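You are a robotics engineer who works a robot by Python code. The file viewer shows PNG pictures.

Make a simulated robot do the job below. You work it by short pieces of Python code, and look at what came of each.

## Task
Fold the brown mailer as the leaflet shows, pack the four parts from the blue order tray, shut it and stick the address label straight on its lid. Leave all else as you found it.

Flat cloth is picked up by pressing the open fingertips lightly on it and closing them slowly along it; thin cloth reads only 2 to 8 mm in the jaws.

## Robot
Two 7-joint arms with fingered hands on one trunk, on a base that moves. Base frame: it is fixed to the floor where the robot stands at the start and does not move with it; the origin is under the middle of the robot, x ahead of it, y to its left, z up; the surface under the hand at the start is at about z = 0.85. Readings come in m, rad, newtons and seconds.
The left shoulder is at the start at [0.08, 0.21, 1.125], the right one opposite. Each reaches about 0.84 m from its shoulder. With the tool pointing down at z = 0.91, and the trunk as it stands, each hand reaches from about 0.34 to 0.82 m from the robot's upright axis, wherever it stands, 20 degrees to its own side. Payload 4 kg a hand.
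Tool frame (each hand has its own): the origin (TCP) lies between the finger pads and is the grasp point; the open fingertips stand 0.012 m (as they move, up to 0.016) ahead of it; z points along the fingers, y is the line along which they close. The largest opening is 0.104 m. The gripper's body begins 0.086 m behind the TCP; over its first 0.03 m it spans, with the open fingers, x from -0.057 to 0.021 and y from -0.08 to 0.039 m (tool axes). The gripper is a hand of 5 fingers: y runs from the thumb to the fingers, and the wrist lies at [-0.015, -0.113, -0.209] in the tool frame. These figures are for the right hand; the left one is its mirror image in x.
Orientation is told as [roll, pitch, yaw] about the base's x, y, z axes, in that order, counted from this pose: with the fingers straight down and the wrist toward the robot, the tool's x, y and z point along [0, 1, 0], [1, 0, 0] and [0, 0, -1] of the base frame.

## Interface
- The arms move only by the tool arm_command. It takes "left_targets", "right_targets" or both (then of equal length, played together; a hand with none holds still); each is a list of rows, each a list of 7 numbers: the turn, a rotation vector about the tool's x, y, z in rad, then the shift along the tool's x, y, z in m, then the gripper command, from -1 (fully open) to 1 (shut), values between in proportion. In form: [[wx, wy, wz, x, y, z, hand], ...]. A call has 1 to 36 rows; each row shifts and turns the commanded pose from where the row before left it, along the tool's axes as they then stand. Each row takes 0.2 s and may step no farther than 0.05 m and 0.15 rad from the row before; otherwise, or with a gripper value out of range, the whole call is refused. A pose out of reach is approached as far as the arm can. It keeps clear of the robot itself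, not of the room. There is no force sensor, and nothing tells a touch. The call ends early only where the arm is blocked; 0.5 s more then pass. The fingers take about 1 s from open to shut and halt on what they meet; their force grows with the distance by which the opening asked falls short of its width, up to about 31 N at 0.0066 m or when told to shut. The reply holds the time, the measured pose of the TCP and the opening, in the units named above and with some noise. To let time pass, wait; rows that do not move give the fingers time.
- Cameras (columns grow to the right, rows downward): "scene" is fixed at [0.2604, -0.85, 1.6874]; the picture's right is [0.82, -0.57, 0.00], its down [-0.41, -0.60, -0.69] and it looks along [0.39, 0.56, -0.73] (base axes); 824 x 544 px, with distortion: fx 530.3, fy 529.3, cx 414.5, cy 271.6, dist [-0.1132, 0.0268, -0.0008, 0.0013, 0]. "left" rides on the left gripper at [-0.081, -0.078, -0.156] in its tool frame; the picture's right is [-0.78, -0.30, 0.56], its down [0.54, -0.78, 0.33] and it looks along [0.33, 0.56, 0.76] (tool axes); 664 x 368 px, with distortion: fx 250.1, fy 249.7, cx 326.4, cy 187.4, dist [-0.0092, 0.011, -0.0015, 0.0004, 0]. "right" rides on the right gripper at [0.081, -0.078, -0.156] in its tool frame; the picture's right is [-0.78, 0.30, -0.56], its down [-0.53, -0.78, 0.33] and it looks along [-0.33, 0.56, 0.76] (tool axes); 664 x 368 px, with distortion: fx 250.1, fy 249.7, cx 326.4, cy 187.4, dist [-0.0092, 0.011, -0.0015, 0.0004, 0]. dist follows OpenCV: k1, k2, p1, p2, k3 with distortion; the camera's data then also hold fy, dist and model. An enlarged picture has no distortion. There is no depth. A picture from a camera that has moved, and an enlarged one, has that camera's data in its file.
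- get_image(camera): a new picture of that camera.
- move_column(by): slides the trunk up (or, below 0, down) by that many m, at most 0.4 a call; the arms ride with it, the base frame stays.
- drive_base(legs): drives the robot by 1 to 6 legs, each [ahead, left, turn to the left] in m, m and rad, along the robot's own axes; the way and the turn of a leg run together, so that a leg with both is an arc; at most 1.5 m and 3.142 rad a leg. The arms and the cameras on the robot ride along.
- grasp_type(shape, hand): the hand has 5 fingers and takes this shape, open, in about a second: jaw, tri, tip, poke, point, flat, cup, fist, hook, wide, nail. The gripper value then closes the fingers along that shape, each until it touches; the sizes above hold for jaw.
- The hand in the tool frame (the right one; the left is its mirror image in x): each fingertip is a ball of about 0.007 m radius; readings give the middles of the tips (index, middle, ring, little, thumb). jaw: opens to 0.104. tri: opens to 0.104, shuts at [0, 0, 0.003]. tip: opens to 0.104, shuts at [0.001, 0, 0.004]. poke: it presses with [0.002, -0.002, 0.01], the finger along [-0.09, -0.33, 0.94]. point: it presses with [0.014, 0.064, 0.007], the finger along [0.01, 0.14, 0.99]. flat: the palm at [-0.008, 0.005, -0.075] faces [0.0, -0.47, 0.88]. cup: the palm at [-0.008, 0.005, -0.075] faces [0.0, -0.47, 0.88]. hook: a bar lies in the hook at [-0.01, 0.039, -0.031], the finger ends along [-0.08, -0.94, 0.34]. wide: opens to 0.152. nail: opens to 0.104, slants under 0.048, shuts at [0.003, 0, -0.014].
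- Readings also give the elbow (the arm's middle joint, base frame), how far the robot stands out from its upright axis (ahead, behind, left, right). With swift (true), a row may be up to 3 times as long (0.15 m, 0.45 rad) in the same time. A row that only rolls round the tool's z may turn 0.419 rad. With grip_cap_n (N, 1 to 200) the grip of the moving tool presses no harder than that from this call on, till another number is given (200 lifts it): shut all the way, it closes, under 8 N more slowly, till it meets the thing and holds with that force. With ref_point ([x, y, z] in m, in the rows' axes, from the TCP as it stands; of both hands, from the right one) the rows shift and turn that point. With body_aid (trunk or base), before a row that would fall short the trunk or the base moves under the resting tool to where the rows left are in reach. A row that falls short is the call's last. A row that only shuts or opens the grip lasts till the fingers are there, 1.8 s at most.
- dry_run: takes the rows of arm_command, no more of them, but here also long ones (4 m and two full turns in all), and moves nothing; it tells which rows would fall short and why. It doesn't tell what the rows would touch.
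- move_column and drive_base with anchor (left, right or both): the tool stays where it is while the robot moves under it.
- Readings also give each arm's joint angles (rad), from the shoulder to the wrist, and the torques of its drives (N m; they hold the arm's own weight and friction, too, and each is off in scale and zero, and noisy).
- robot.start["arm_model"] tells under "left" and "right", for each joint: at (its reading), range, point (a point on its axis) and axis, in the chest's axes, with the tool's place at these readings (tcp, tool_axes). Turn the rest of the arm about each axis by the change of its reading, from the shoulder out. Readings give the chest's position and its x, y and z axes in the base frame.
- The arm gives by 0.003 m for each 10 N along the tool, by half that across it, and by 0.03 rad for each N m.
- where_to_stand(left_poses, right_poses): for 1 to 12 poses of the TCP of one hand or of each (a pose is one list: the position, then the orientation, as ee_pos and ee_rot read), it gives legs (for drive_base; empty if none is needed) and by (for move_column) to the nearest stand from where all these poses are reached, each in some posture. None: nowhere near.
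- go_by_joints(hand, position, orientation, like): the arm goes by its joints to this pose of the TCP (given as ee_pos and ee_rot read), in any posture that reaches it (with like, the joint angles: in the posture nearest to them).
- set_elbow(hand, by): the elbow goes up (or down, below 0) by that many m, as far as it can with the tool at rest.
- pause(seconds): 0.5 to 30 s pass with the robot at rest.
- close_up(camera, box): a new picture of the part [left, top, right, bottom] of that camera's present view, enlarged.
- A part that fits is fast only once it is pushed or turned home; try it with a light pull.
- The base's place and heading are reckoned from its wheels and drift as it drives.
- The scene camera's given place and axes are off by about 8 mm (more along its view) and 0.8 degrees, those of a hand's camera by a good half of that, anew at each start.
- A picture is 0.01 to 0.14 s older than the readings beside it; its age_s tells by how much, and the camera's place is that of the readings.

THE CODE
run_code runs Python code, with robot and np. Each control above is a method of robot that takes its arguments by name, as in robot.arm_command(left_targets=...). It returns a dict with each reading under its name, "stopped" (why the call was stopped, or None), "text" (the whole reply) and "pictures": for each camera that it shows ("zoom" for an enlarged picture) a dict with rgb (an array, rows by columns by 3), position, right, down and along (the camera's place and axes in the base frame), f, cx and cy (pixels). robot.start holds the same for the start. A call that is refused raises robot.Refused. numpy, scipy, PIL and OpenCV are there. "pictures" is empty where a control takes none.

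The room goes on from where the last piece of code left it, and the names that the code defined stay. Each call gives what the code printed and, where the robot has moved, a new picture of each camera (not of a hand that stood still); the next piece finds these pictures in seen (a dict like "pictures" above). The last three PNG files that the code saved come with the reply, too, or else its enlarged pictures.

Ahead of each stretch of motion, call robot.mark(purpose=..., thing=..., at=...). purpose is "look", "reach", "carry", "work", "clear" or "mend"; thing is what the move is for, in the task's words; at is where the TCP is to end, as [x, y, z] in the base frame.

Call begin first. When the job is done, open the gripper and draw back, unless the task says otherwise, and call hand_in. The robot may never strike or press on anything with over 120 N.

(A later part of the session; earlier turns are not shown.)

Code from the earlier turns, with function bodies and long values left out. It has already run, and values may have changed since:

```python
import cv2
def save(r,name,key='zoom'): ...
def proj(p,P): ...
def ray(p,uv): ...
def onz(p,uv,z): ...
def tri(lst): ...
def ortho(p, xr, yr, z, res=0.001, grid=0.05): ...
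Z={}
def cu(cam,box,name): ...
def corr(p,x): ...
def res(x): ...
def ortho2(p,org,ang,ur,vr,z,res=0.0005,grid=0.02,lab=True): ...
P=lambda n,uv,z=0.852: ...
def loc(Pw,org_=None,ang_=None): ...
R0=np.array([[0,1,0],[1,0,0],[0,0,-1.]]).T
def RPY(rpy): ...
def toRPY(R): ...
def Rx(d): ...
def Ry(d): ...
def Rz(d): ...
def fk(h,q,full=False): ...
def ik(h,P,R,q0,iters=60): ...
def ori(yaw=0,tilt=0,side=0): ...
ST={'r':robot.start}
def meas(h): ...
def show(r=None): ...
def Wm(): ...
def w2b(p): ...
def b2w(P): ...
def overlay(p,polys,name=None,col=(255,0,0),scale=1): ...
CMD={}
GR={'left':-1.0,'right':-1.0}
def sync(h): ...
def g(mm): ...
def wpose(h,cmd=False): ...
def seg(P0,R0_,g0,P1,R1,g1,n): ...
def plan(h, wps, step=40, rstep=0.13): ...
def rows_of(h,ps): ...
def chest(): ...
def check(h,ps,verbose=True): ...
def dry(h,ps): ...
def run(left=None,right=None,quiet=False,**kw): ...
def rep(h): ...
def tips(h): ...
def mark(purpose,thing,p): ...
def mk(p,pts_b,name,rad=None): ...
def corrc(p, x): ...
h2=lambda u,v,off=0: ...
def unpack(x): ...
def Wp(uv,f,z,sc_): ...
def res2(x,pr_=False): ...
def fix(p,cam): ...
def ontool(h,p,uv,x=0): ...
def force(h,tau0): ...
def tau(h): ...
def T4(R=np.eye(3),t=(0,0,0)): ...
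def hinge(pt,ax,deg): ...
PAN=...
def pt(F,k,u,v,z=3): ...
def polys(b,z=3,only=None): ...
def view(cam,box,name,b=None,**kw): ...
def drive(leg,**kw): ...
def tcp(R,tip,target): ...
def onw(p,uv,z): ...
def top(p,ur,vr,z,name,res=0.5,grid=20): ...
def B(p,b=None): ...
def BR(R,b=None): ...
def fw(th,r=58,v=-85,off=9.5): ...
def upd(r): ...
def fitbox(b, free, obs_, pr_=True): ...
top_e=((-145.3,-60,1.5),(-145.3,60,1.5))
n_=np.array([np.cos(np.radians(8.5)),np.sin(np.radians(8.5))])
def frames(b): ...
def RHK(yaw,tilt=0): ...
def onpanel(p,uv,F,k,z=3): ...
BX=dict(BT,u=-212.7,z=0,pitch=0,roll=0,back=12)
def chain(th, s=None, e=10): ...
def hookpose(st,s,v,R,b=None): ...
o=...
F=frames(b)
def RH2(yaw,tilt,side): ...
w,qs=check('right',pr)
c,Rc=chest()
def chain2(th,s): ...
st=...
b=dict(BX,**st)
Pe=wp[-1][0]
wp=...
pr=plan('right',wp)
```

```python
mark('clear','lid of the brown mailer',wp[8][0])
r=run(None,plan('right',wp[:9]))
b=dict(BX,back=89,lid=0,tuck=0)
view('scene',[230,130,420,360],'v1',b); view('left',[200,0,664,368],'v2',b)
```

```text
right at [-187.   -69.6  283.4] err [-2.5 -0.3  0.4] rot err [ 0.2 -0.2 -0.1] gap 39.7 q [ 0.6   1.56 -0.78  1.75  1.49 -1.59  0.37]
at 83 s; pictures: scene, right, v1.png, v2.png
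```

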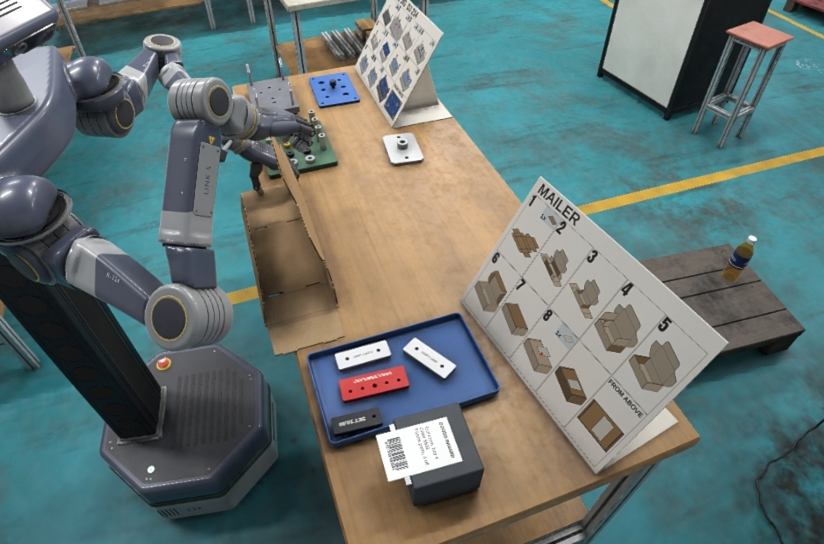

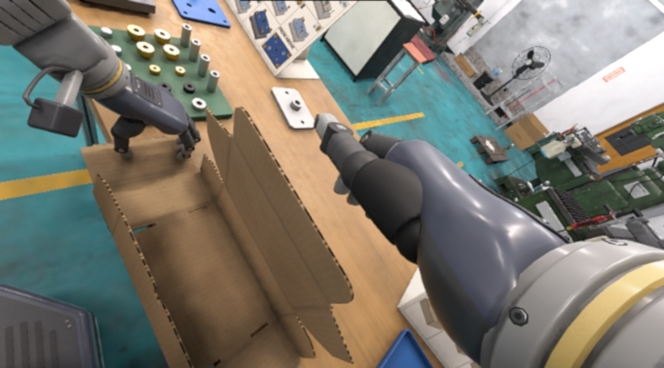

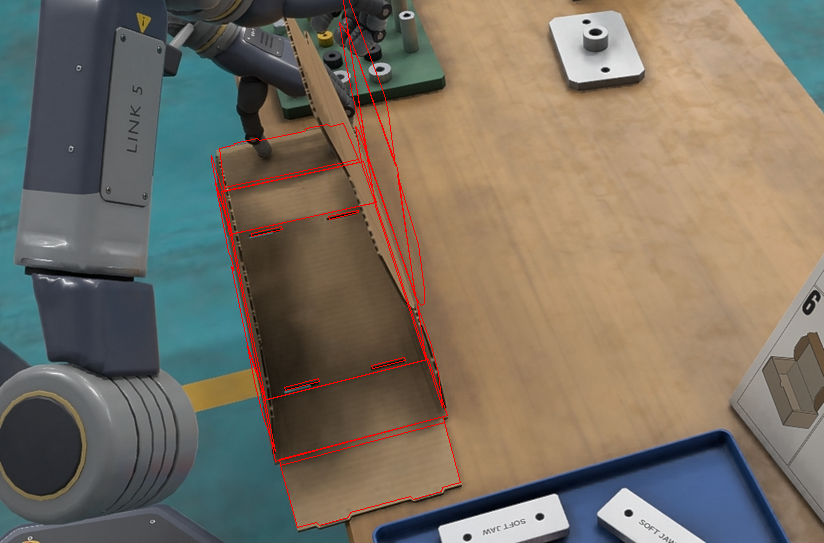

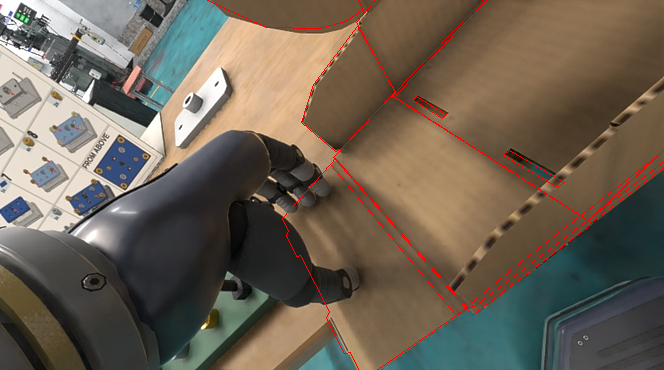

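```python
view('right',[60,90,400,368],'v3'); view('scene',[235,125,365,360],'v1')
```

```text
at 83 s; pictures: v3.png, v1.png
```

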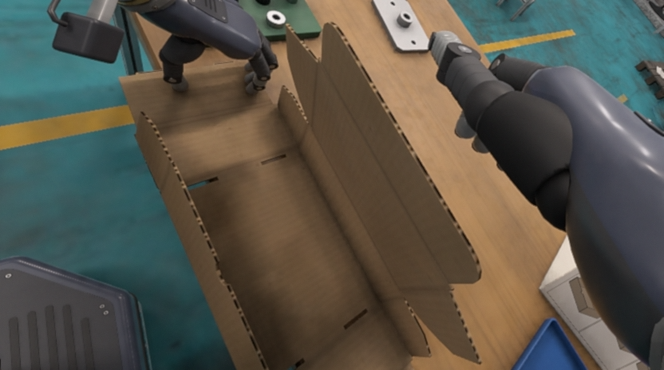

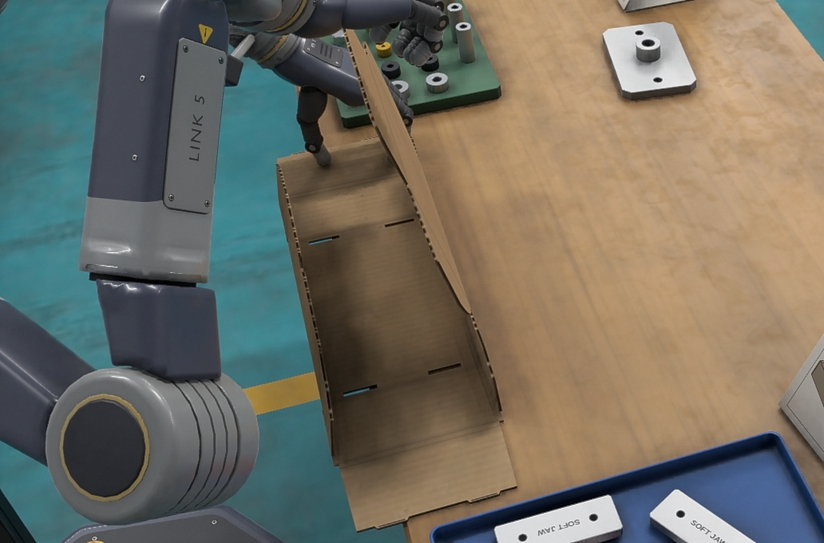

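```python
o=[(Z['v1'],(359,531),'iR',(-68.4,-262)),(Z['v1'],(516,487),'iR',(68.4,-262)),(Z['v1'],(360,390),'base',(-39.3,-109)),(Z['v1'],(445,368),'base',(39.3,-109)),(Z['v1'],(324,240),'base',(-39.3,109)),(Z['v1'],(400,223),'base',(39.3,109)),
(Z['v2'],(302,122),'ebL',(127.5,182.3)),(Z['v2'],(529,164),'base',(-39.3,109)),(Z['v2'],(431,107),'base',(39.3,109)),
(Z['v3'],(273,158),'base',(39.3,109)),(Z['v3'],(356,318),'base',(39.3,-109)),(Z['v3'],(479,363),'wR',(261,-166.7,1.5)),(Z['v3'],(288,25),'wL',(261,166.7,1.5)),(Z['v3'],(449,286),'lid',(290,-104,1.5)),(Z['v3'],(320,59),'lid',(290,104,1.5)),(Z['v3'],(430,353),'ebR',(127.5,-182.3,1.5)),(Z['v3'],(404,300),'back',(146,-112.5,1.5)),
(Z['v3'],(400,132),'tuck',(353.5,0,1.5),(353.5,50,1.5)),(Z['v3'],(200,222),'front')+top_e,(Z['v1'],(350,40),'tuck',(353.5,0,1.5),(353.5,50,1.5)),(Z['v1'],(470,313),'back',(146,-112.5,1.5))]
BX=fitbox(b,['u','v','yaw','front','back','lid','tuck'],o)
for n in ('v1','v3'): overlay(Z[n],polys(BX),n+'.png')
```

```text
{'u': -217.5, 'v': -31.1, 'yaw': 8.1, 'front': 100.2, 'back': 92.7, 'lid': 10.2, 'tuck': 0.5} res [2.9 2.1 1.2 0.6 2.9 2.4 1.8 3.  1.6 1.5 0.5 1.  1.2 1.9 0.8 4.6 3.7 0.3
 0.  0.4 3.3]
at 83 s; pictures: v1.png, v3.png
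```

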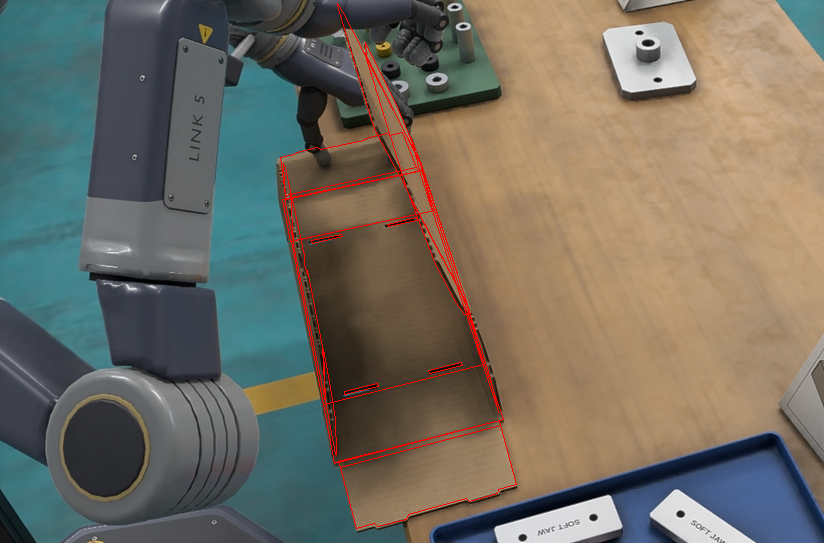

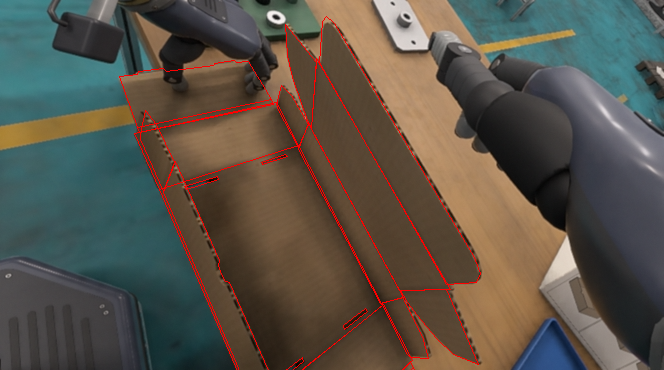

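```python
RHR=BR(ori(70)); hr=B((-10,-20,8.8))
mark('reach','base of the brown mailer',hr)
CMD['right']=(CMD['right'][0]+Wm()@np.array([-1.5,0,0])/1000,CMD['right'][1])
r=run(None,plan('right',[(B((-25,-35,292)),RH2(50,5,3),None,2),(B((-52,-25,245)),RHR,None,3)]))
r=upd(robot.grasp_type(shape='jaw',hand='right')); GR['right']=-1
pr=plan('right',[(B((-46,-22,150)),None,None,3),(B((-27,-20,88)),None,None,2),(B((-13,-20,35)),None,None,2),(hr+[0,0,9],None,None,1),(hr,None,None,2)])
check('right',pr)
r=run(None,pr); print(tips('right').round(1))
view('scene',[230,130,420,360],'v1',BX); view('left',[200,0,664,368],'v2',BX)
```

```text
right at [-265.3  -62.4  244. ] err [ 0.1  0.8 -1. ] rot err [ 0.3 -0.3  0.1] gap 39.7 q [ 0.53  1.51 -0.76  1.8   1.76 -1.73 -0.05]
right ik worst 0.0001 end q [ 0.69  0.93 -1.24  1.81  1.26 -1.4  -0.45]
right at [-223.7  -51.3   13.3] err [0.9 1.  4.5] rot err [ 1.2 -0.8 -0.1] gap 95.5 q [ 0.7   0.92 -1.22  1.82  1.26 -1.4  -0.46]
[[-216.8    8.7   11. ]
 [-201.9    3.    11.7]
 [-184.     1.2   14.6]
 [-169.6   -6.    32.3]
 [-235.6 -109.5   10.8]]
at 91 s; pictures: scene, right, v1.png, v2.png
```

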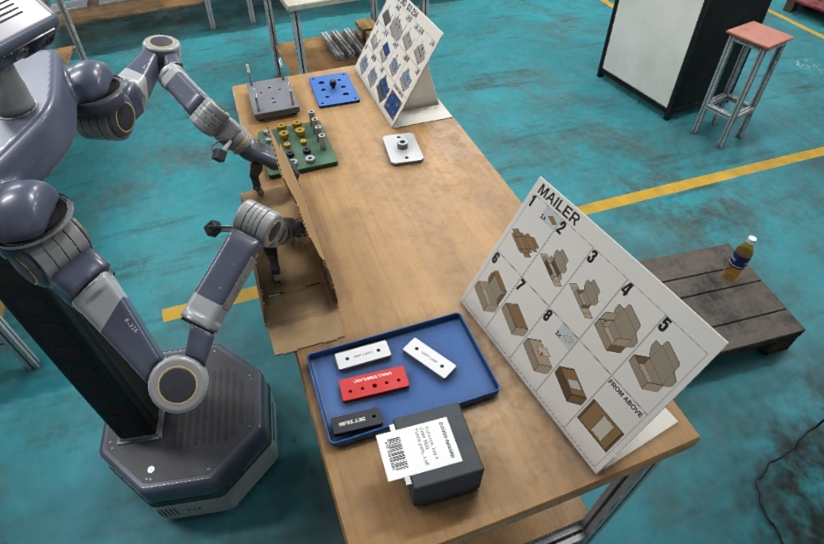

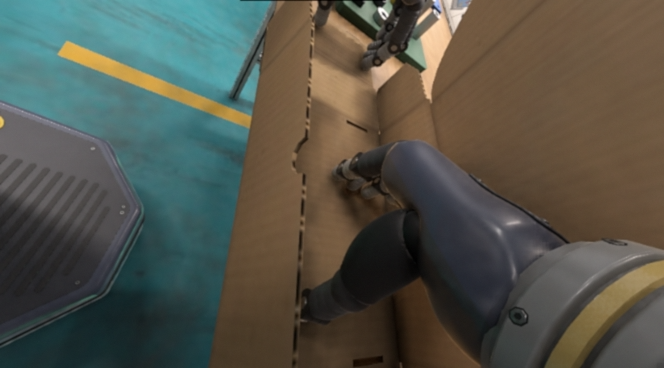

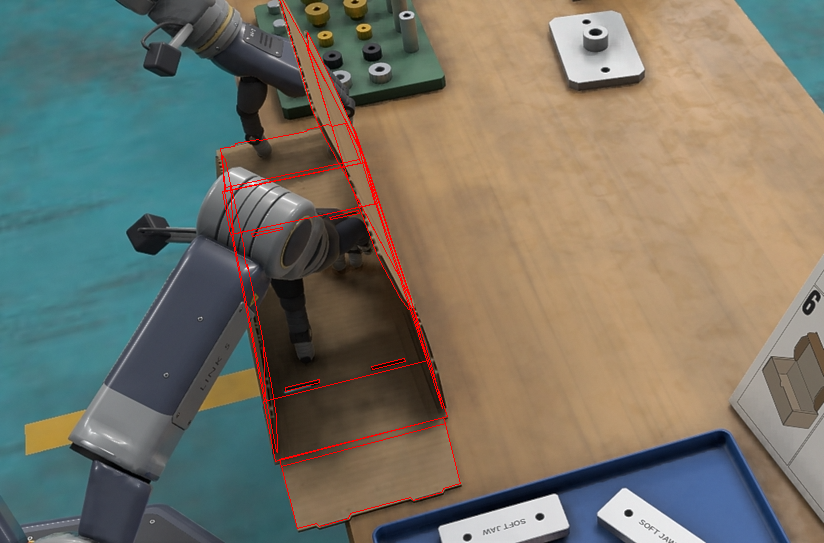

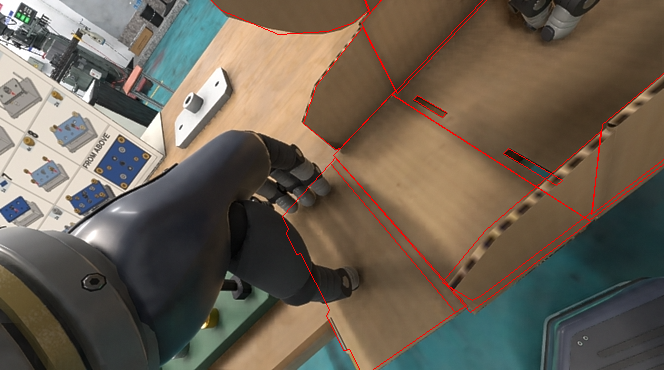

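```python
def handmodel(h,shape,gap):
    def ch(name,pts,rs,n=3):
        out=[]
        for (a,ra),(b,rb) in zip(zip(pts[:-1],rs[:-1]),zip(pts[1:],rs[1:])):
            for t in np.arange(n)/n: out.append((name,np.array(a)*(1-t)+np.array(b)*t,ra*(1-t)+rb*t))
        out.append((name+'_tip',np.array(pts[-1],float),rs[-1])); return out
    s=gap/104.; L=lambda a,b:np.array(a)*(1-s)+np.array(b)*s; S=[]
    fr=[10,8.5,7.5,7.3]
    if shape=='jaw':
        S+=ch('index',[(7,22,-72),L((6,36,-32),(6,42,-35)),L((6,23,-10),(6,52,-14)),L((6,7,4),(6,59,3))],fr)
        S+=ch('middle',[(-12,27,-76),L((-11,43,-36),(-11,54,-40)),L((-11,26,-11),(-11,58,-15)),L((-11,7,4),(-11,59,4))],fr)
        S+=ch('ring',[(-30,25,-76),L((-28,39,-36),(-28,50,-40)),L((-28,24,-12),(-28,56,-17)),L((-27,8,0),(-28,60,0))],fr)
        S+=ch('little',[(-47,22,-78),L((-44,26,-44),(-45,42,-50)),L((-43,19,-26),(-44,51,-33)),L((-42,10,-12),(-43,57,-19))],fr)
        S+=ch('thumb',[(0,-45,-100),L((0,-38,-70),(0,-54,-70)),L((0,-34,-46),(0,-58,-50)),L((0,-22,-17),(0,-59,-20)),L((0,-8,3),(0,-59,2))],[17,16,11,9,8])
    elif shape=='nail':
        S+=ch('index',[(7,22,-72),(2,54,-45),(1,44,-20),(1,28,-14)],fr)
        for nm,x,mcp,pip,tp in [('middle',-11,27,(34,-29),(-4,-47)),('ring',-27,25,(23,-30),(-7,-55)),('little',-41,22,(12,-40),(-8,-62))]:
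            S+=ch(nm,[(x-2,mcp,-76),(x,)+pip,(x,pip[0]-25,pip[1]-3),(x+2,)+tp],fr)
        S+=ch('thumb',[(0,-42,-100),(0,-45,-70),(0,-46,-50),(0,-52,-19),(0,-30,-13)],[17,16,11,9,8])
    for x in (5,-17,-40): S+=ch('palm',[(x,16,-85),(x,-15,-105),(x*0.8-3,-45,-130)],[16,18,20],2)
    S+=[('flange',np.array([-15,-70,-152.]),42),('wrist',np.array([-15,-113,-209.]),52),('camera',np.array([87,-88,-170.]),27)]
    m=np.array([-1,1,1]) if h=='left' else np.ones(3)
    return [n for n,_,_ in S],np.array([p*m for _,p,_ in S]),np.array([r for _,_,r in S])
def hspheres(h,shape,P_,R,gap):
    n,p,r=handmodel(h,shape,gap); return n,P_+p@R.T,r
def dists(h,shape,P_,R,gap,b,other=None,thr=8,skip=()):
    n,p,r=hspheres(h,shape,P_,R,gap); F=frames(b); out={}
    for k,l in PAN.items():
        if k in skip: continue
        q=(np.c_[p,np.ones(len(p))]@np.linalg.inv(F[k]).T)[:,:3]; cnt=np.array(l,np.float32)
        d=np.array([np.hypot(min(0,cv2.pointPolygonTest(cnt,(float(a[0]),float(a[1])),True)),a[2]-1.5) for a in q])-r-1.5
        i=d.argmin()
        if d[i]<thr: out[k]=(n[i],round(d[i]))
    t=p[:,1]*n_[0]-p[:,0]*n_[1]; ins=p[:,0]*n_[0]+p[:,1]*n_[1]+249.7
    hgt=np.where((t+r>294)&(ins<215),np.where(t+r>310,42,16),np.where((t-r<-292)&(ins<345),np.where(t-r<-480,80,24),0))
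    d=np.where(ins+r>0,p[:,2]-r-hgt,999); i=d.argmin()
    if d[i]<thr: out['bench']=(n[i],round(d[i]))
    if other:
        n2,p2,r2=hspheres(*other); D=np.linalg.norm(p[:,None]-p2[None],axis=2)-r[:,None]-r2[None]; i,j=np.unravel_index(D.argmin(),D.shape)
        if D[i,j]<thr+12: out['other']=(n[i],n2[j],round(D[i,j]))
    return out
def cur(h,shape='jaw'):
    p,R=wpose(h); return (h,shape,p,R,ST['r'][h+'_finger_gap']*1000)
def itip(h,gap): 
    n,p,r=handmodel(h,'jaw',gap); return p[n.index('index_tip')]
def earpt(b,k,a,r,z,off=9.3,lean=None):
    bb=dict(b); bb[k]=a; s=1 if k[-1]=='L' else -1; f=-1 if k[1]=='f' else 1
    if lean is not None: bb['front' if f<0 else 'back']=lean
    return pt(frames(bb),k,f*(74.5+z-1.5),s*(113+r),1.5-off),bb
RE=BR(Ry(22)@Rx(-25)@R0); print(RE.round(2))
GAP=60
for k,leans in (('efL',lambda a:max(90,100-a/3)),('ebL',lambda a:91)):
    for a in [-12,0,20,45,70,90,110,125,140]:
        p,bb=earpt(dict(BX,efL=90 if k=='ebL' else 0,front=90 if k=='ebL' else 100),k,a,48,42,lean=leans(max(a,0)))
        bb[k]=max(a,0)
        P_=tcp(RE,itip('left',GAP),p); print(k,a,P_.round(0),dists('left','jaw',P_,RE,GAP,bb,cur('right')))
```

```text
[[-0.28  0.92 -0.28]
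 [ 0.87  0.13 -0.47]
 [-0.39 -0.37 -0.84]]
efL -12 [-360.  115.   59.] {'efL': ('middle', -2)}
efL 0 [-351.  120.   57.] {'efL': ('middle', -8)}
efL 20 [-339.  122.   56.] {'efL': ('index', -5)}
efL 45 [-321.  116.   56.] {'efL': ('index', -1)}
efL 70 [-304.  103.   56.] {'efL': ('index_tip', 1)}
efL 90 [-296.   88.   56.] {'efL': ('index_tip', 0)}
efL 110 [-293.   71.   56.] {'efL': ('index_tip', 1)}
efL 125 [-295.   59.   56.] {'efL': ('index_tip', 0)}
efL 140 [-300.   47.   56.] {'efL': ('index_tip', 0)}
ebL -12 [-183.  140.   57.] {'ebL': ('middle_tip', 7)}
ebL 0 [-193.  142.   57.] {'ebL': ('middle_tip', -3)}
ebL 20 [-209.  140.   56.] {'ebL': ('index_tip', 1)}
ebL 45 [-228.  129.   56.] {'ebL': ('index_tip', 0)}
ebL 70 [-240.  112.   56.] {'ebL': ('index_tip', 1), 'wL': ('palm', 7)}
ebL 90 [-244.   96.   56.] {'efL': ('thumb_tip', 6), 'ebL': ('index_tip', 1)}
ebL 110 [-242.   79.   56.] {'efL': ('thumb_tip', -8), 'ebL': ('index_tip', 1)}
ebL 125 [-236.   67.   56.] {'efL': ('thumb', 3), 'ebL': ('index_tip', 1), 'wL': ('palm', 6)}
ebL 140 [-228.   57.   56.] {'back': ('middle', 5), 'lid': ('palm', 5), 'ebL': ('index', -2), 'wL': ('palm', -1)}
at 91 s; pictures: none, as the robot has not moved
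```

```python
GAP=50; RE=BR(Ry(13)@Rx(-25)@R0); IT=itip('left',GAP)
pL,_=wpose('left',True)
way=[(tcp(RE,IT,B((70,215,45))),0),(tcp(RE,IT,B((96,198,43))),0),(tcp(RE,IT,B((92,166,42))),0)]
for a in [5,25,45,65,85,103,119,131,138]:
    p,bb=earpt(dict(BX,back=91),'ebL',a,47,42); way.append((tcp(RE,IT,p),a))
for P_,a in way: print(a,P_.round(0),dists('left','jaw',P_,RE,GAP,dict(BX,ebL=a,back=91),cur('right')))
pl=plan('left',[(pL+[0,0,22],None,None,1)]+[(P_,RE,g(GAP)) for P_,a in way])
w,qs=check('left',pl); dry('left',pl); print(len(pl))
```

```text
0 [-210.  194.   53.] {}
0 [-182.  181.   51.] {}
0 [-182.  149.   50.] {'ebL': ('middle_tip', 8)}
5 [-194.  142.   50.] {'ebL': ('middle_tip', 0)}
25 [-210.  138.   50.] {'ebL': ('index_tip', 1)}
45 [-224.  129.   49.] {'ebL': ('index_tip', 0)}
65 [-234.  116.   49.] {'ebL': ('index_tip', 0)}
85 [-239.  100.   49.] {'ebL': ('index_tip', 0)}
103 [-239.   85.   49.] {'ebL': ('index_tip', 0)}
119 [-235.   73.   49.] {'ebL': ('index_tip', 0)}
131 [-230.   64.   49.] {'ebL': ('index', 0)}
138 [-226.   60.   49.] {'back': ('middle', 6), 'ebL': ('index', -1), 'wL': ('middle', 7)}
left ik worst 0.0001 end q [ 0.88  1.49 -1.62  2.11  1.09 -1.15  1.66]
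left dry: every row is in reach
left fingertips at the last pose, as now bent (base frame): [[0.567, 0.066, 0.887], [0.57, 0.082, 0.88], [0.575, 0.097, 0.877], [0.583, 0.114, 0.881], [0.498, 0.092, 0.903]]
17
at 93 s; pictures: scene
```

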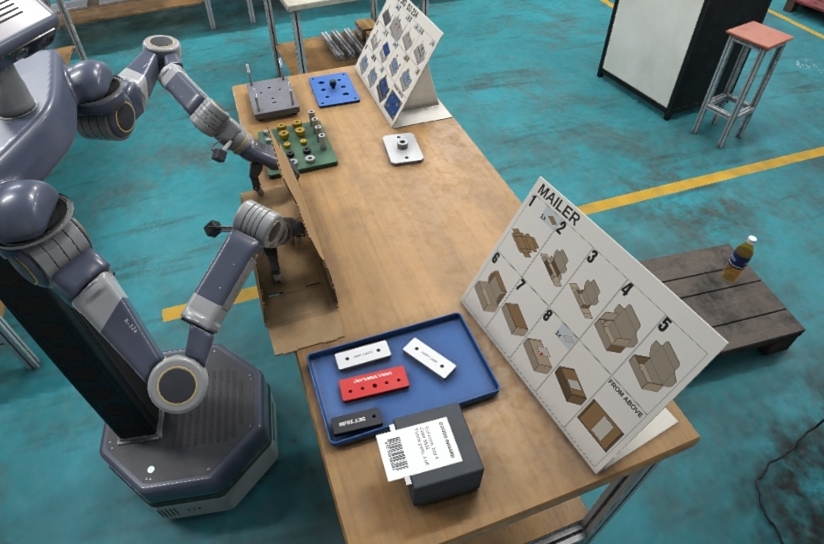

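```python
mark('work','left back corner flap of the brown mailer',way[-1][0])
r=run(pl); print(tips('left').round(1))
b=dict(BX,ebL=138,back=91)
view('scene',[235,135,345,235],'v1',b); view('right',[250,0,480,170],'v3',b)
```

```text
left at [-227.1   57.4   49.7] err [-1.1 -2.4  0.5] rot err [-0.2  0.   0.1] gap 49.5 q [ 0.88  1.48 -1.61  2.13  1.07 -1.16  1.67]
[[-197.1   53.9   42.2]
 [-199.2   69.7   34.3]
 [-201.5   85.9   31.3]
 [-202.2  104.3   35.1]
 [-259.1   52.2   53.8]]
at 100 s; pictures: scene, left, v1.png, v3.png
```

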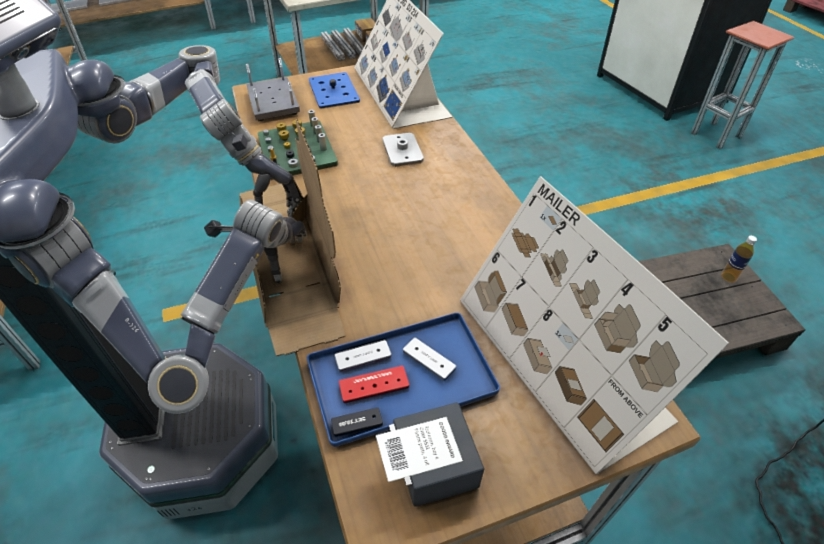

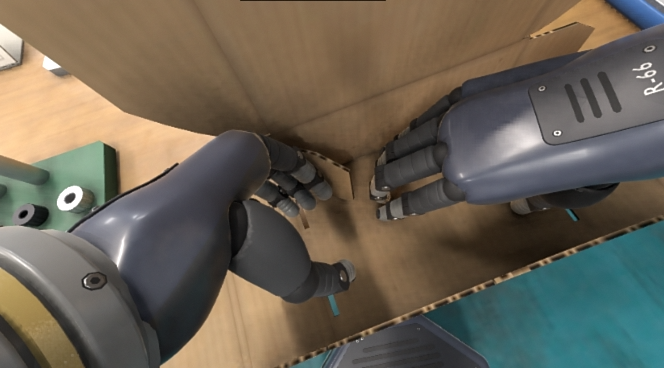

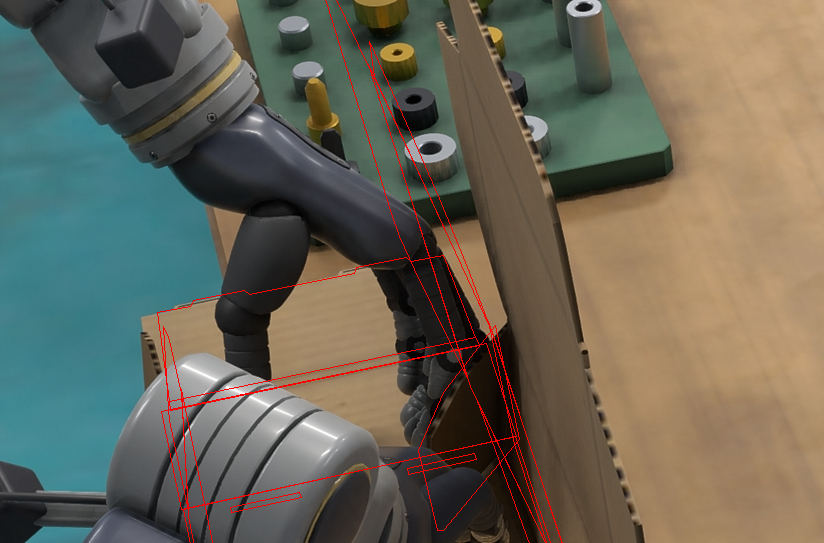

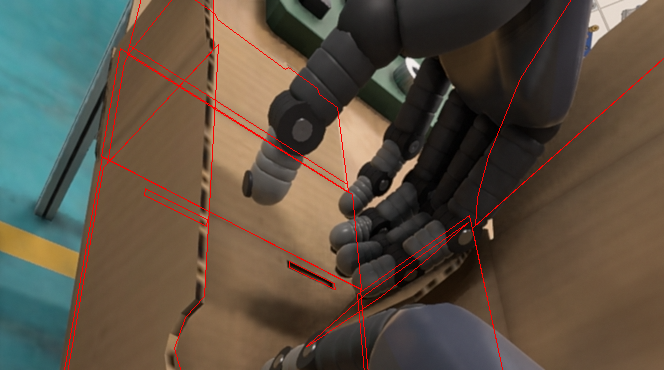

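```python
way=[]
for a in [122,100,80]:
    p,bb=earpt(dict(BX,back=90),'ebL',a,50,42); way.append(tcp(RE,IT,p))
RF=BR(Ry(22)@Rx(-25)@R0)
way2=[(tcp(RE,IT,B((18,172,43))),RE),(tcp(RE,IT,B((0,202,44))),RE),(tcp(RF,IT,B((-45,206,44))),RF),(tcp(RF,IT,B((-86,198,43))),RF),(tcp(RF,IT,B((-93,166,42))),RF)]
for P_,R in way2: print(P_.round(0),dists('left','jaw',P_,R,GAP,dict(BX,ebL=90,back=88),cur('right')))
pl=plan('left',[(P_,RE,None,1) for P_ in way]+[(P_,R,None,1) for P_,R in way2]); check('left',pl); dry('left',pl)
mark('reach','left front corner flap of the brown mailer',way2[-1][0])
r=run(pl)
b=dict(BX,ebL=90,back=88,lid=3)
view('scene',[235,135,345,235],'v1',b); view('right',[250,0,480,170],'v3',b); view('left',[200,0,664,368],'v2',b)
```

```text
[-256.  144.   51.] {}
[-278.  171.   52.] {}
[-321.  169.   57.] {}
[-361.  156.   56.] {}
[-363.  123.   55.] {'efL': ('middle', 5)}
left ik worst 0.0002 end q [ 1.38  1.57 -1.62  2.5   1.34 -1.13  1.54]
left dry: every row is in reach
left fingertips at the last pose, as now bent (base frame): [[0.461, 0.181, 0.889], [0.463, 0.196, 0.882], [0.467, 0.212, 0.879], [0.474, 0.229, 0.883], [0.404, 0.203, 0.912]]
left at [-361.8  120.5   53.3] err [ 1.3 -2.4 -1.3] rot err [-0.2 -0.3  0.2] gap 50.3 q [ 1.38  1.57 -1.59  2.51  1.35 -1.14  1.54]
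at 108 s; pictures: scene, left, v1.png, v3.png, v2.png
```

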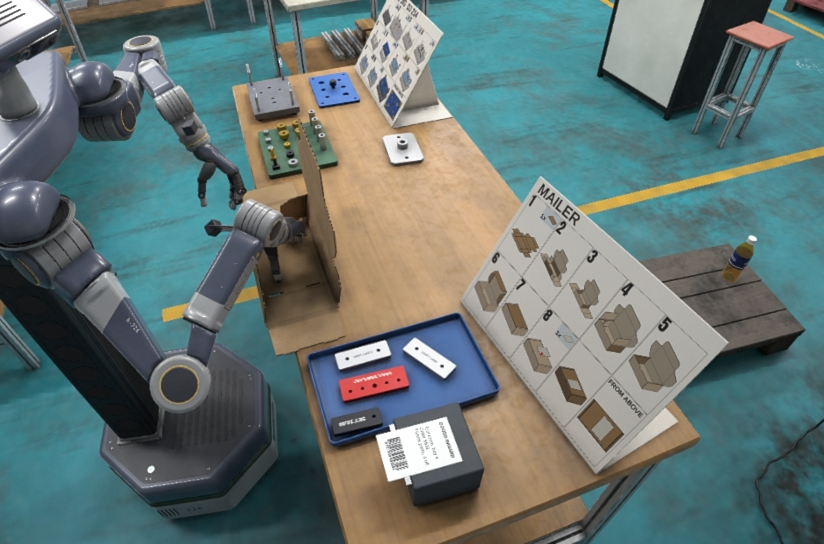

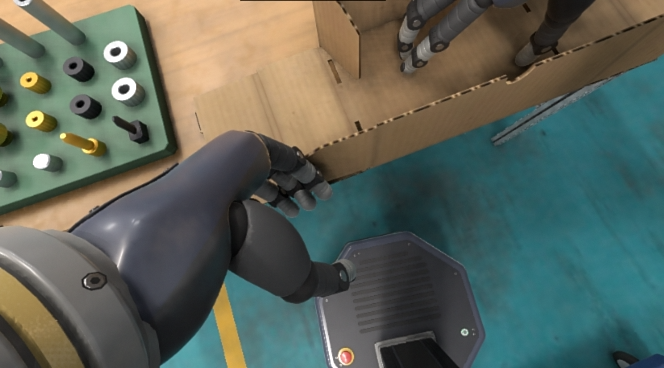

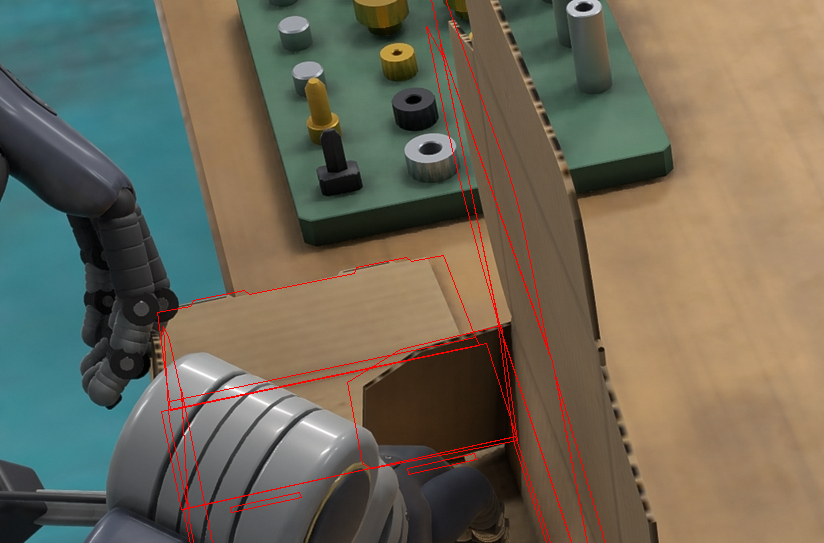

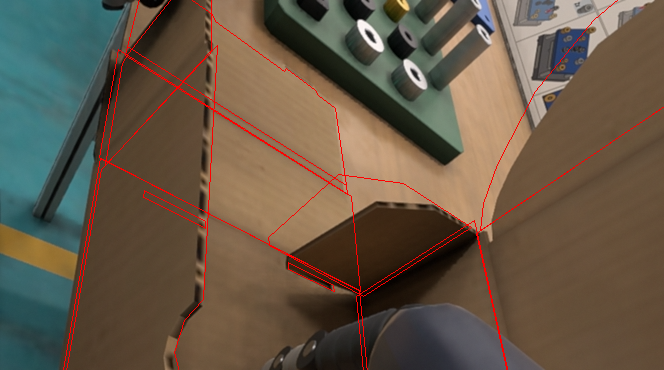

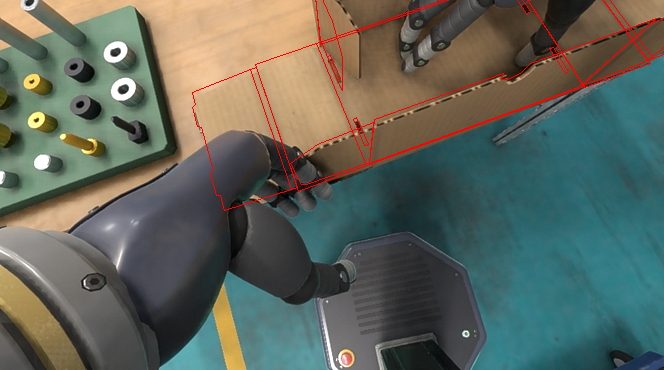

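```python
view('right',[250,0,480,170],'v3'); view('left',[160,0,600,240],'v2'); view('scene',[235,125,365,360],'v1')
```

```text
at 111 s; pictures: v3.png, v2.png, v1.png
```

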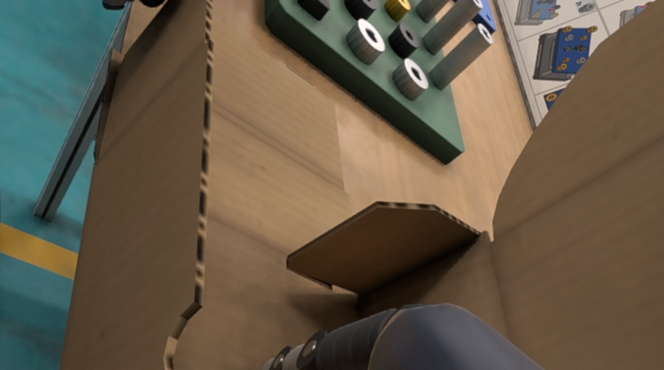

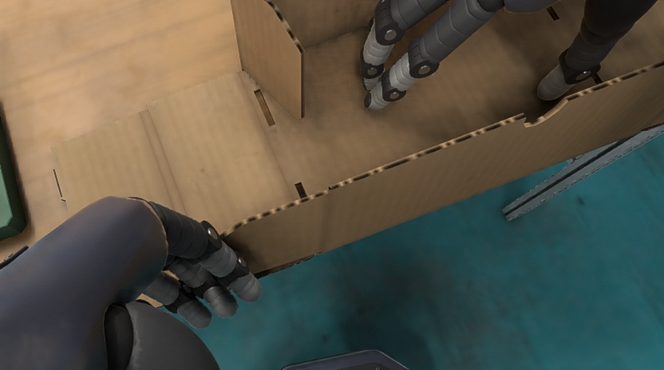

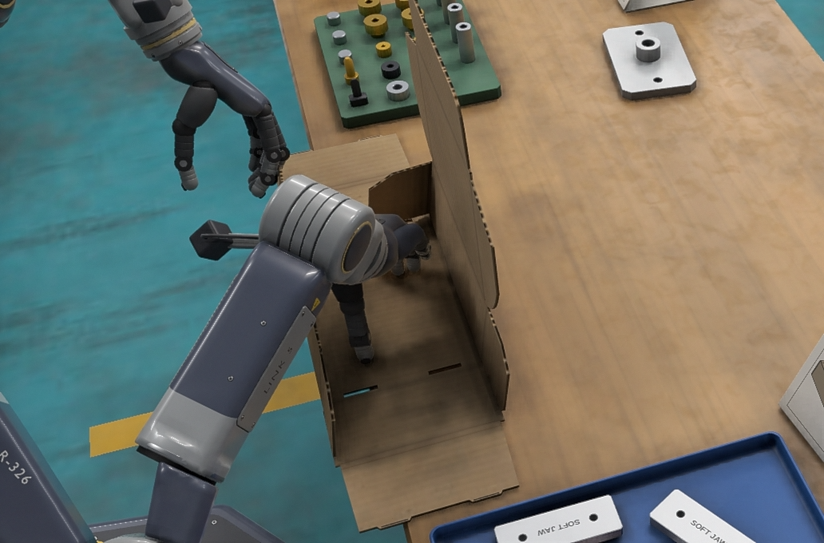

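```python
o=[(Z['v1'],(361,531),'iR',(-68.4,-262)),(Z['v1'],(519,486),'iR',(68.4,-262)),(Z['v1'],(361,391),'base',(-39.3,-109)),(Z['v1'],(445,369),'base',(39.3,-109)),(Z['v1'],(396,134),'iL',(68.4,262)),
(Z['v2'],(53,149),'iL',(68.4,262)),(Z['v2'],(264,107),'base',(39.3,109)),(Z['v2'],(303,50),'ebL',(127.5,182.3,1.5)),(Z['v2'],(524,115),'front',(-145.3,10.7,1.5)),(Z['v2'],(400,163),'front')+top_e,
(Z['v3'],(288,259),'ebL',(81.5,182.3,1.5)),(Z['v3'],(378,204),'ebL',(127.5,182.3,1.5)),(Z['v3'],(434,207),'ebL',(140.3,157.5,1.5)),(Z['v3'],(486,232),'back',(146,112.5,1.5)),(Z['v3'],(204,190),'front')+top_e,(Z['v3'],(334,103),'iL',(68.4,262)),(Z['v1'],(492,308),'back',(146,-112.5,1.5)),(Z['v1'],(458,100),'lid',(290,-104,1.5)),(Z['v1'],(505,370),'ebR',(127.5,-182.3,1.5))]
BX=fitbox(dict(BX,ebL=110),['u','v','yaw','front','back','lid','ebL'],o)
way=[]
for a in [8,28,48,68,86,102,114]:
    ln=max(92,BX['front']-a/4); p,bb=earpt(BX,'efL',a,48,42,lean=ln); P_=tcp(RF,IT,p); way.append(P_); print(a,dists('left','jaw',P_,RF,GAP,bb,cur('right')))
pl=plan('left',[(P_,RF,None,1) for P_ in way]); check('left',pl)
mark('work','left front corner flap of the brown mailer',way[-1])
r=run(pl)
view('right',[250,0,480,170],'v3',bb); view('left',[200,0,664,368],'v2',bb)
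```

```text
{'u': -218.4, 'v': -28.9, 'yaw': 9.1, 'front': 100.3, 'back': 79.2, 'lid': 9.4, 'ebL': 109.0} res [ 4.5  5.6  3.9  3.9  2.1  6.1  3.3  2.4  4.6  2.8  0.6  1.   2.4  7.6
  3.8  3.8  5.  70.9  3.3]
8 {'efL': ('index', -8)}
28 {'efL': ('index', -6)}
48 {'efL': ('index', -1)}
68 {'efL': ('index_tip', 0)}
86 {'efL': ('index_tip', 0)}
102 {'front': ('thumb_tip', 4), 'efL': ('index_tip', 0)}
114 {'front': ('thumb', 4), 'efL': ('index_tip', 1)}
left ik worst 0.0002 end q [ 0.97  1.57 -1.59  2.24  1.31 -1.17  1.69]
left at [-292.1   75.5   54.2] err [-2.3  5.   1.3] rot err [ 0.8 -0.3  1.5] gap 47.9 q [ 0.98  1.57 -1.6   2.27  1.28 -1.19  1.73]
at 116 s; pictures: scene, right, left, v3.png, v2.png
```

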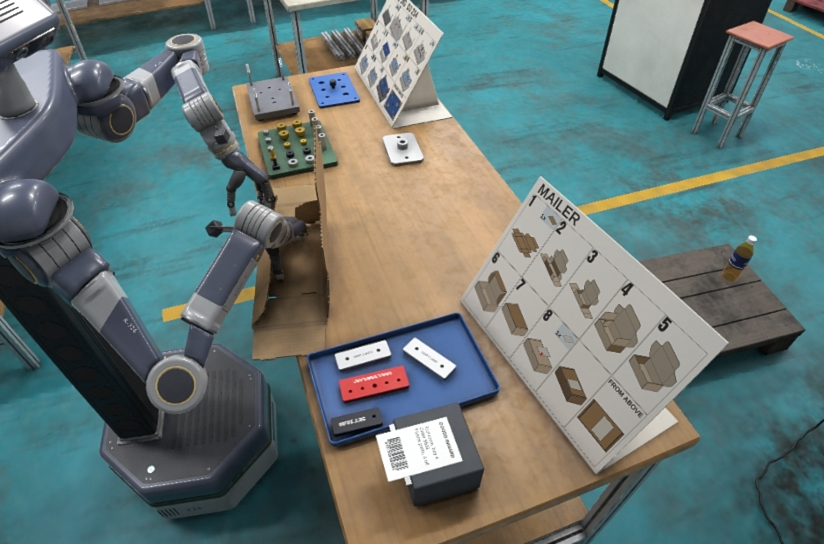

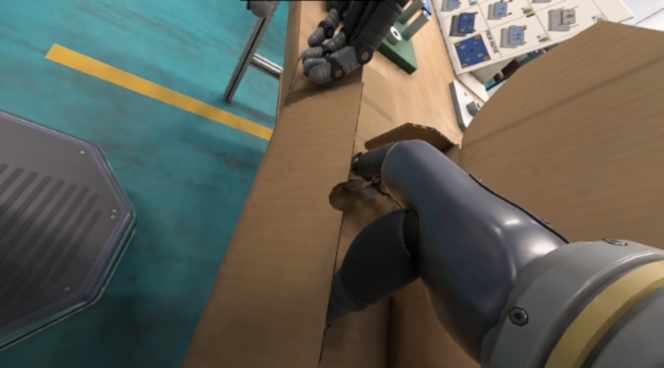

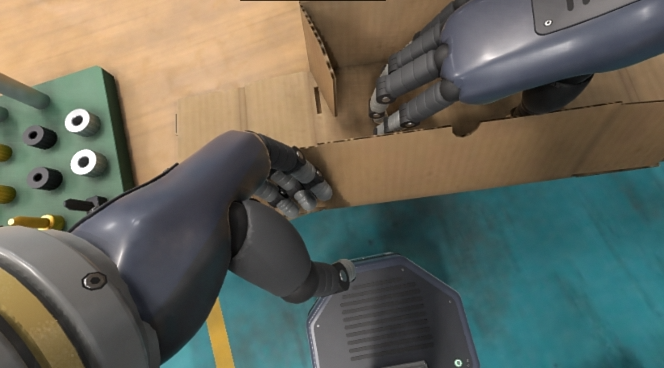

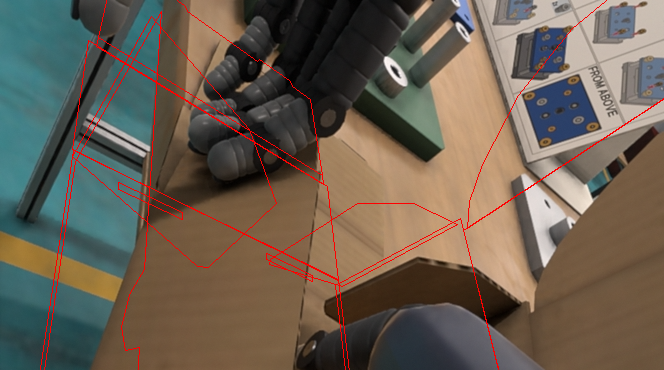

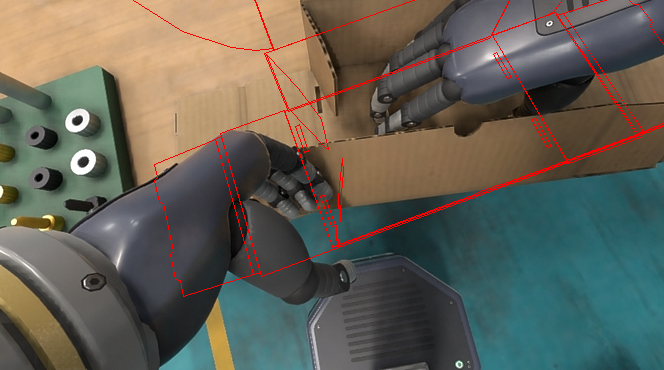

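```python
view('right',[240,0,420,130],'v3'); view('left',[220,90,420,240],'v2'); view('scene',[215,125,365,370],'v1')
print(tips('left').round(0),tips('right').round(0),tau('left')); rep('right')
```

```text
[[-263.   73.   42.]
 [-271.   89.   37.]
 [-270.  104.   32.]
 [-271.  123.   36.]
 [-323.   69.   63.]] [[-209.    8.   16.]
 [-193.    4.   16.]
 [-176.    0.   20.]
 [-162.   -7.   37.]
 [-228. -105.   14.]] [-2.04  6.47  6.86 -2.25 -1.81  2.4  -0.15]
right at [-216.7  -51.4   17.3] err [7.9 1.  8.5] rot err [ 2.1 -1.4 -1. ] gap 92.8 q [ 0.71  0.93 -1.22  1.82  1.27 -1.37 -0.46]
at 119 s; pictures: v3.png, v2.png, v1.png
```

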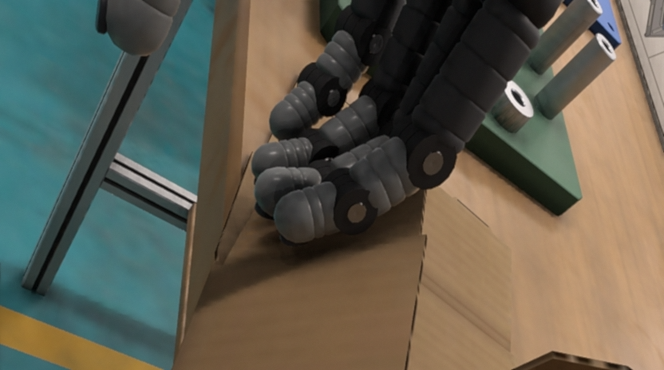

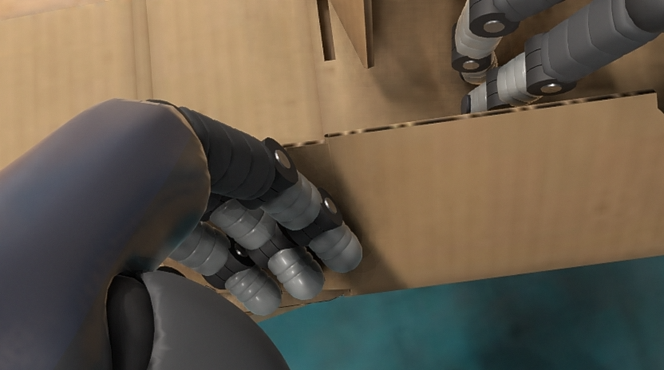

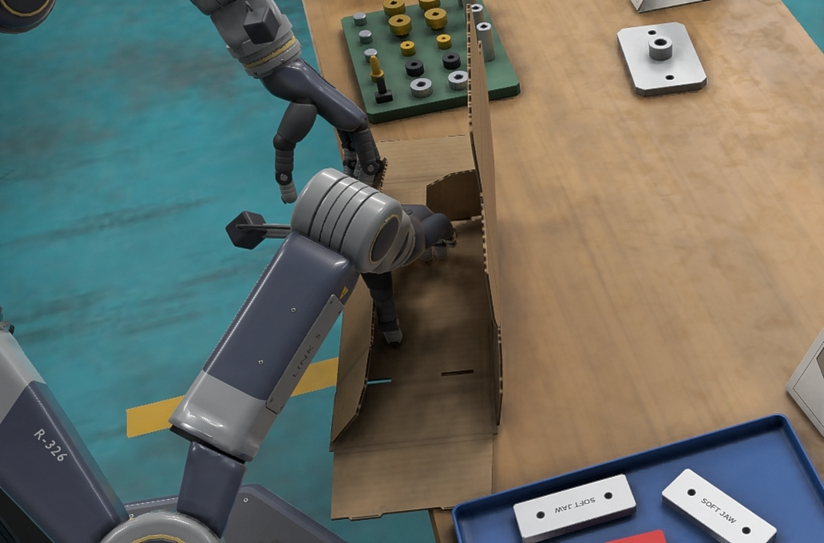

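```python
pL,_=wpose('left',True)
mark('mend','front wall of the brown mailer',pL+[-50,40,0])
r=run(plan('left',[(pL+[-20,12,0],None,None,2),(pL+[-50,40,0],None,None,2)])); rep('right')
view('right',[200,0,480,200],'v3'); view('left',[160,0,600,240],'v2'); view('scene',[215,125,365,370],'v1')
```

```text
left at [-339.5  110.4   53. ] err [ 0.3 -0.1  0.1] rot err [-0.3  0.1 -0.1] gap 50.6 q [ 1.26  1.56 -1.61  2.43  1.32 -1.14  1.58]
right at [-219.8  -50.1   14.2] err [4.8 2.2 5.4] rot err [ 1.2 -0.9 -0.8] gap 94.0 q [ 0.7   0.93 -1.23  1.83  1.26 -1.38 -0.44]
at 124 s; pictures: scene, left, v3.png, v2.png, v1.png
```

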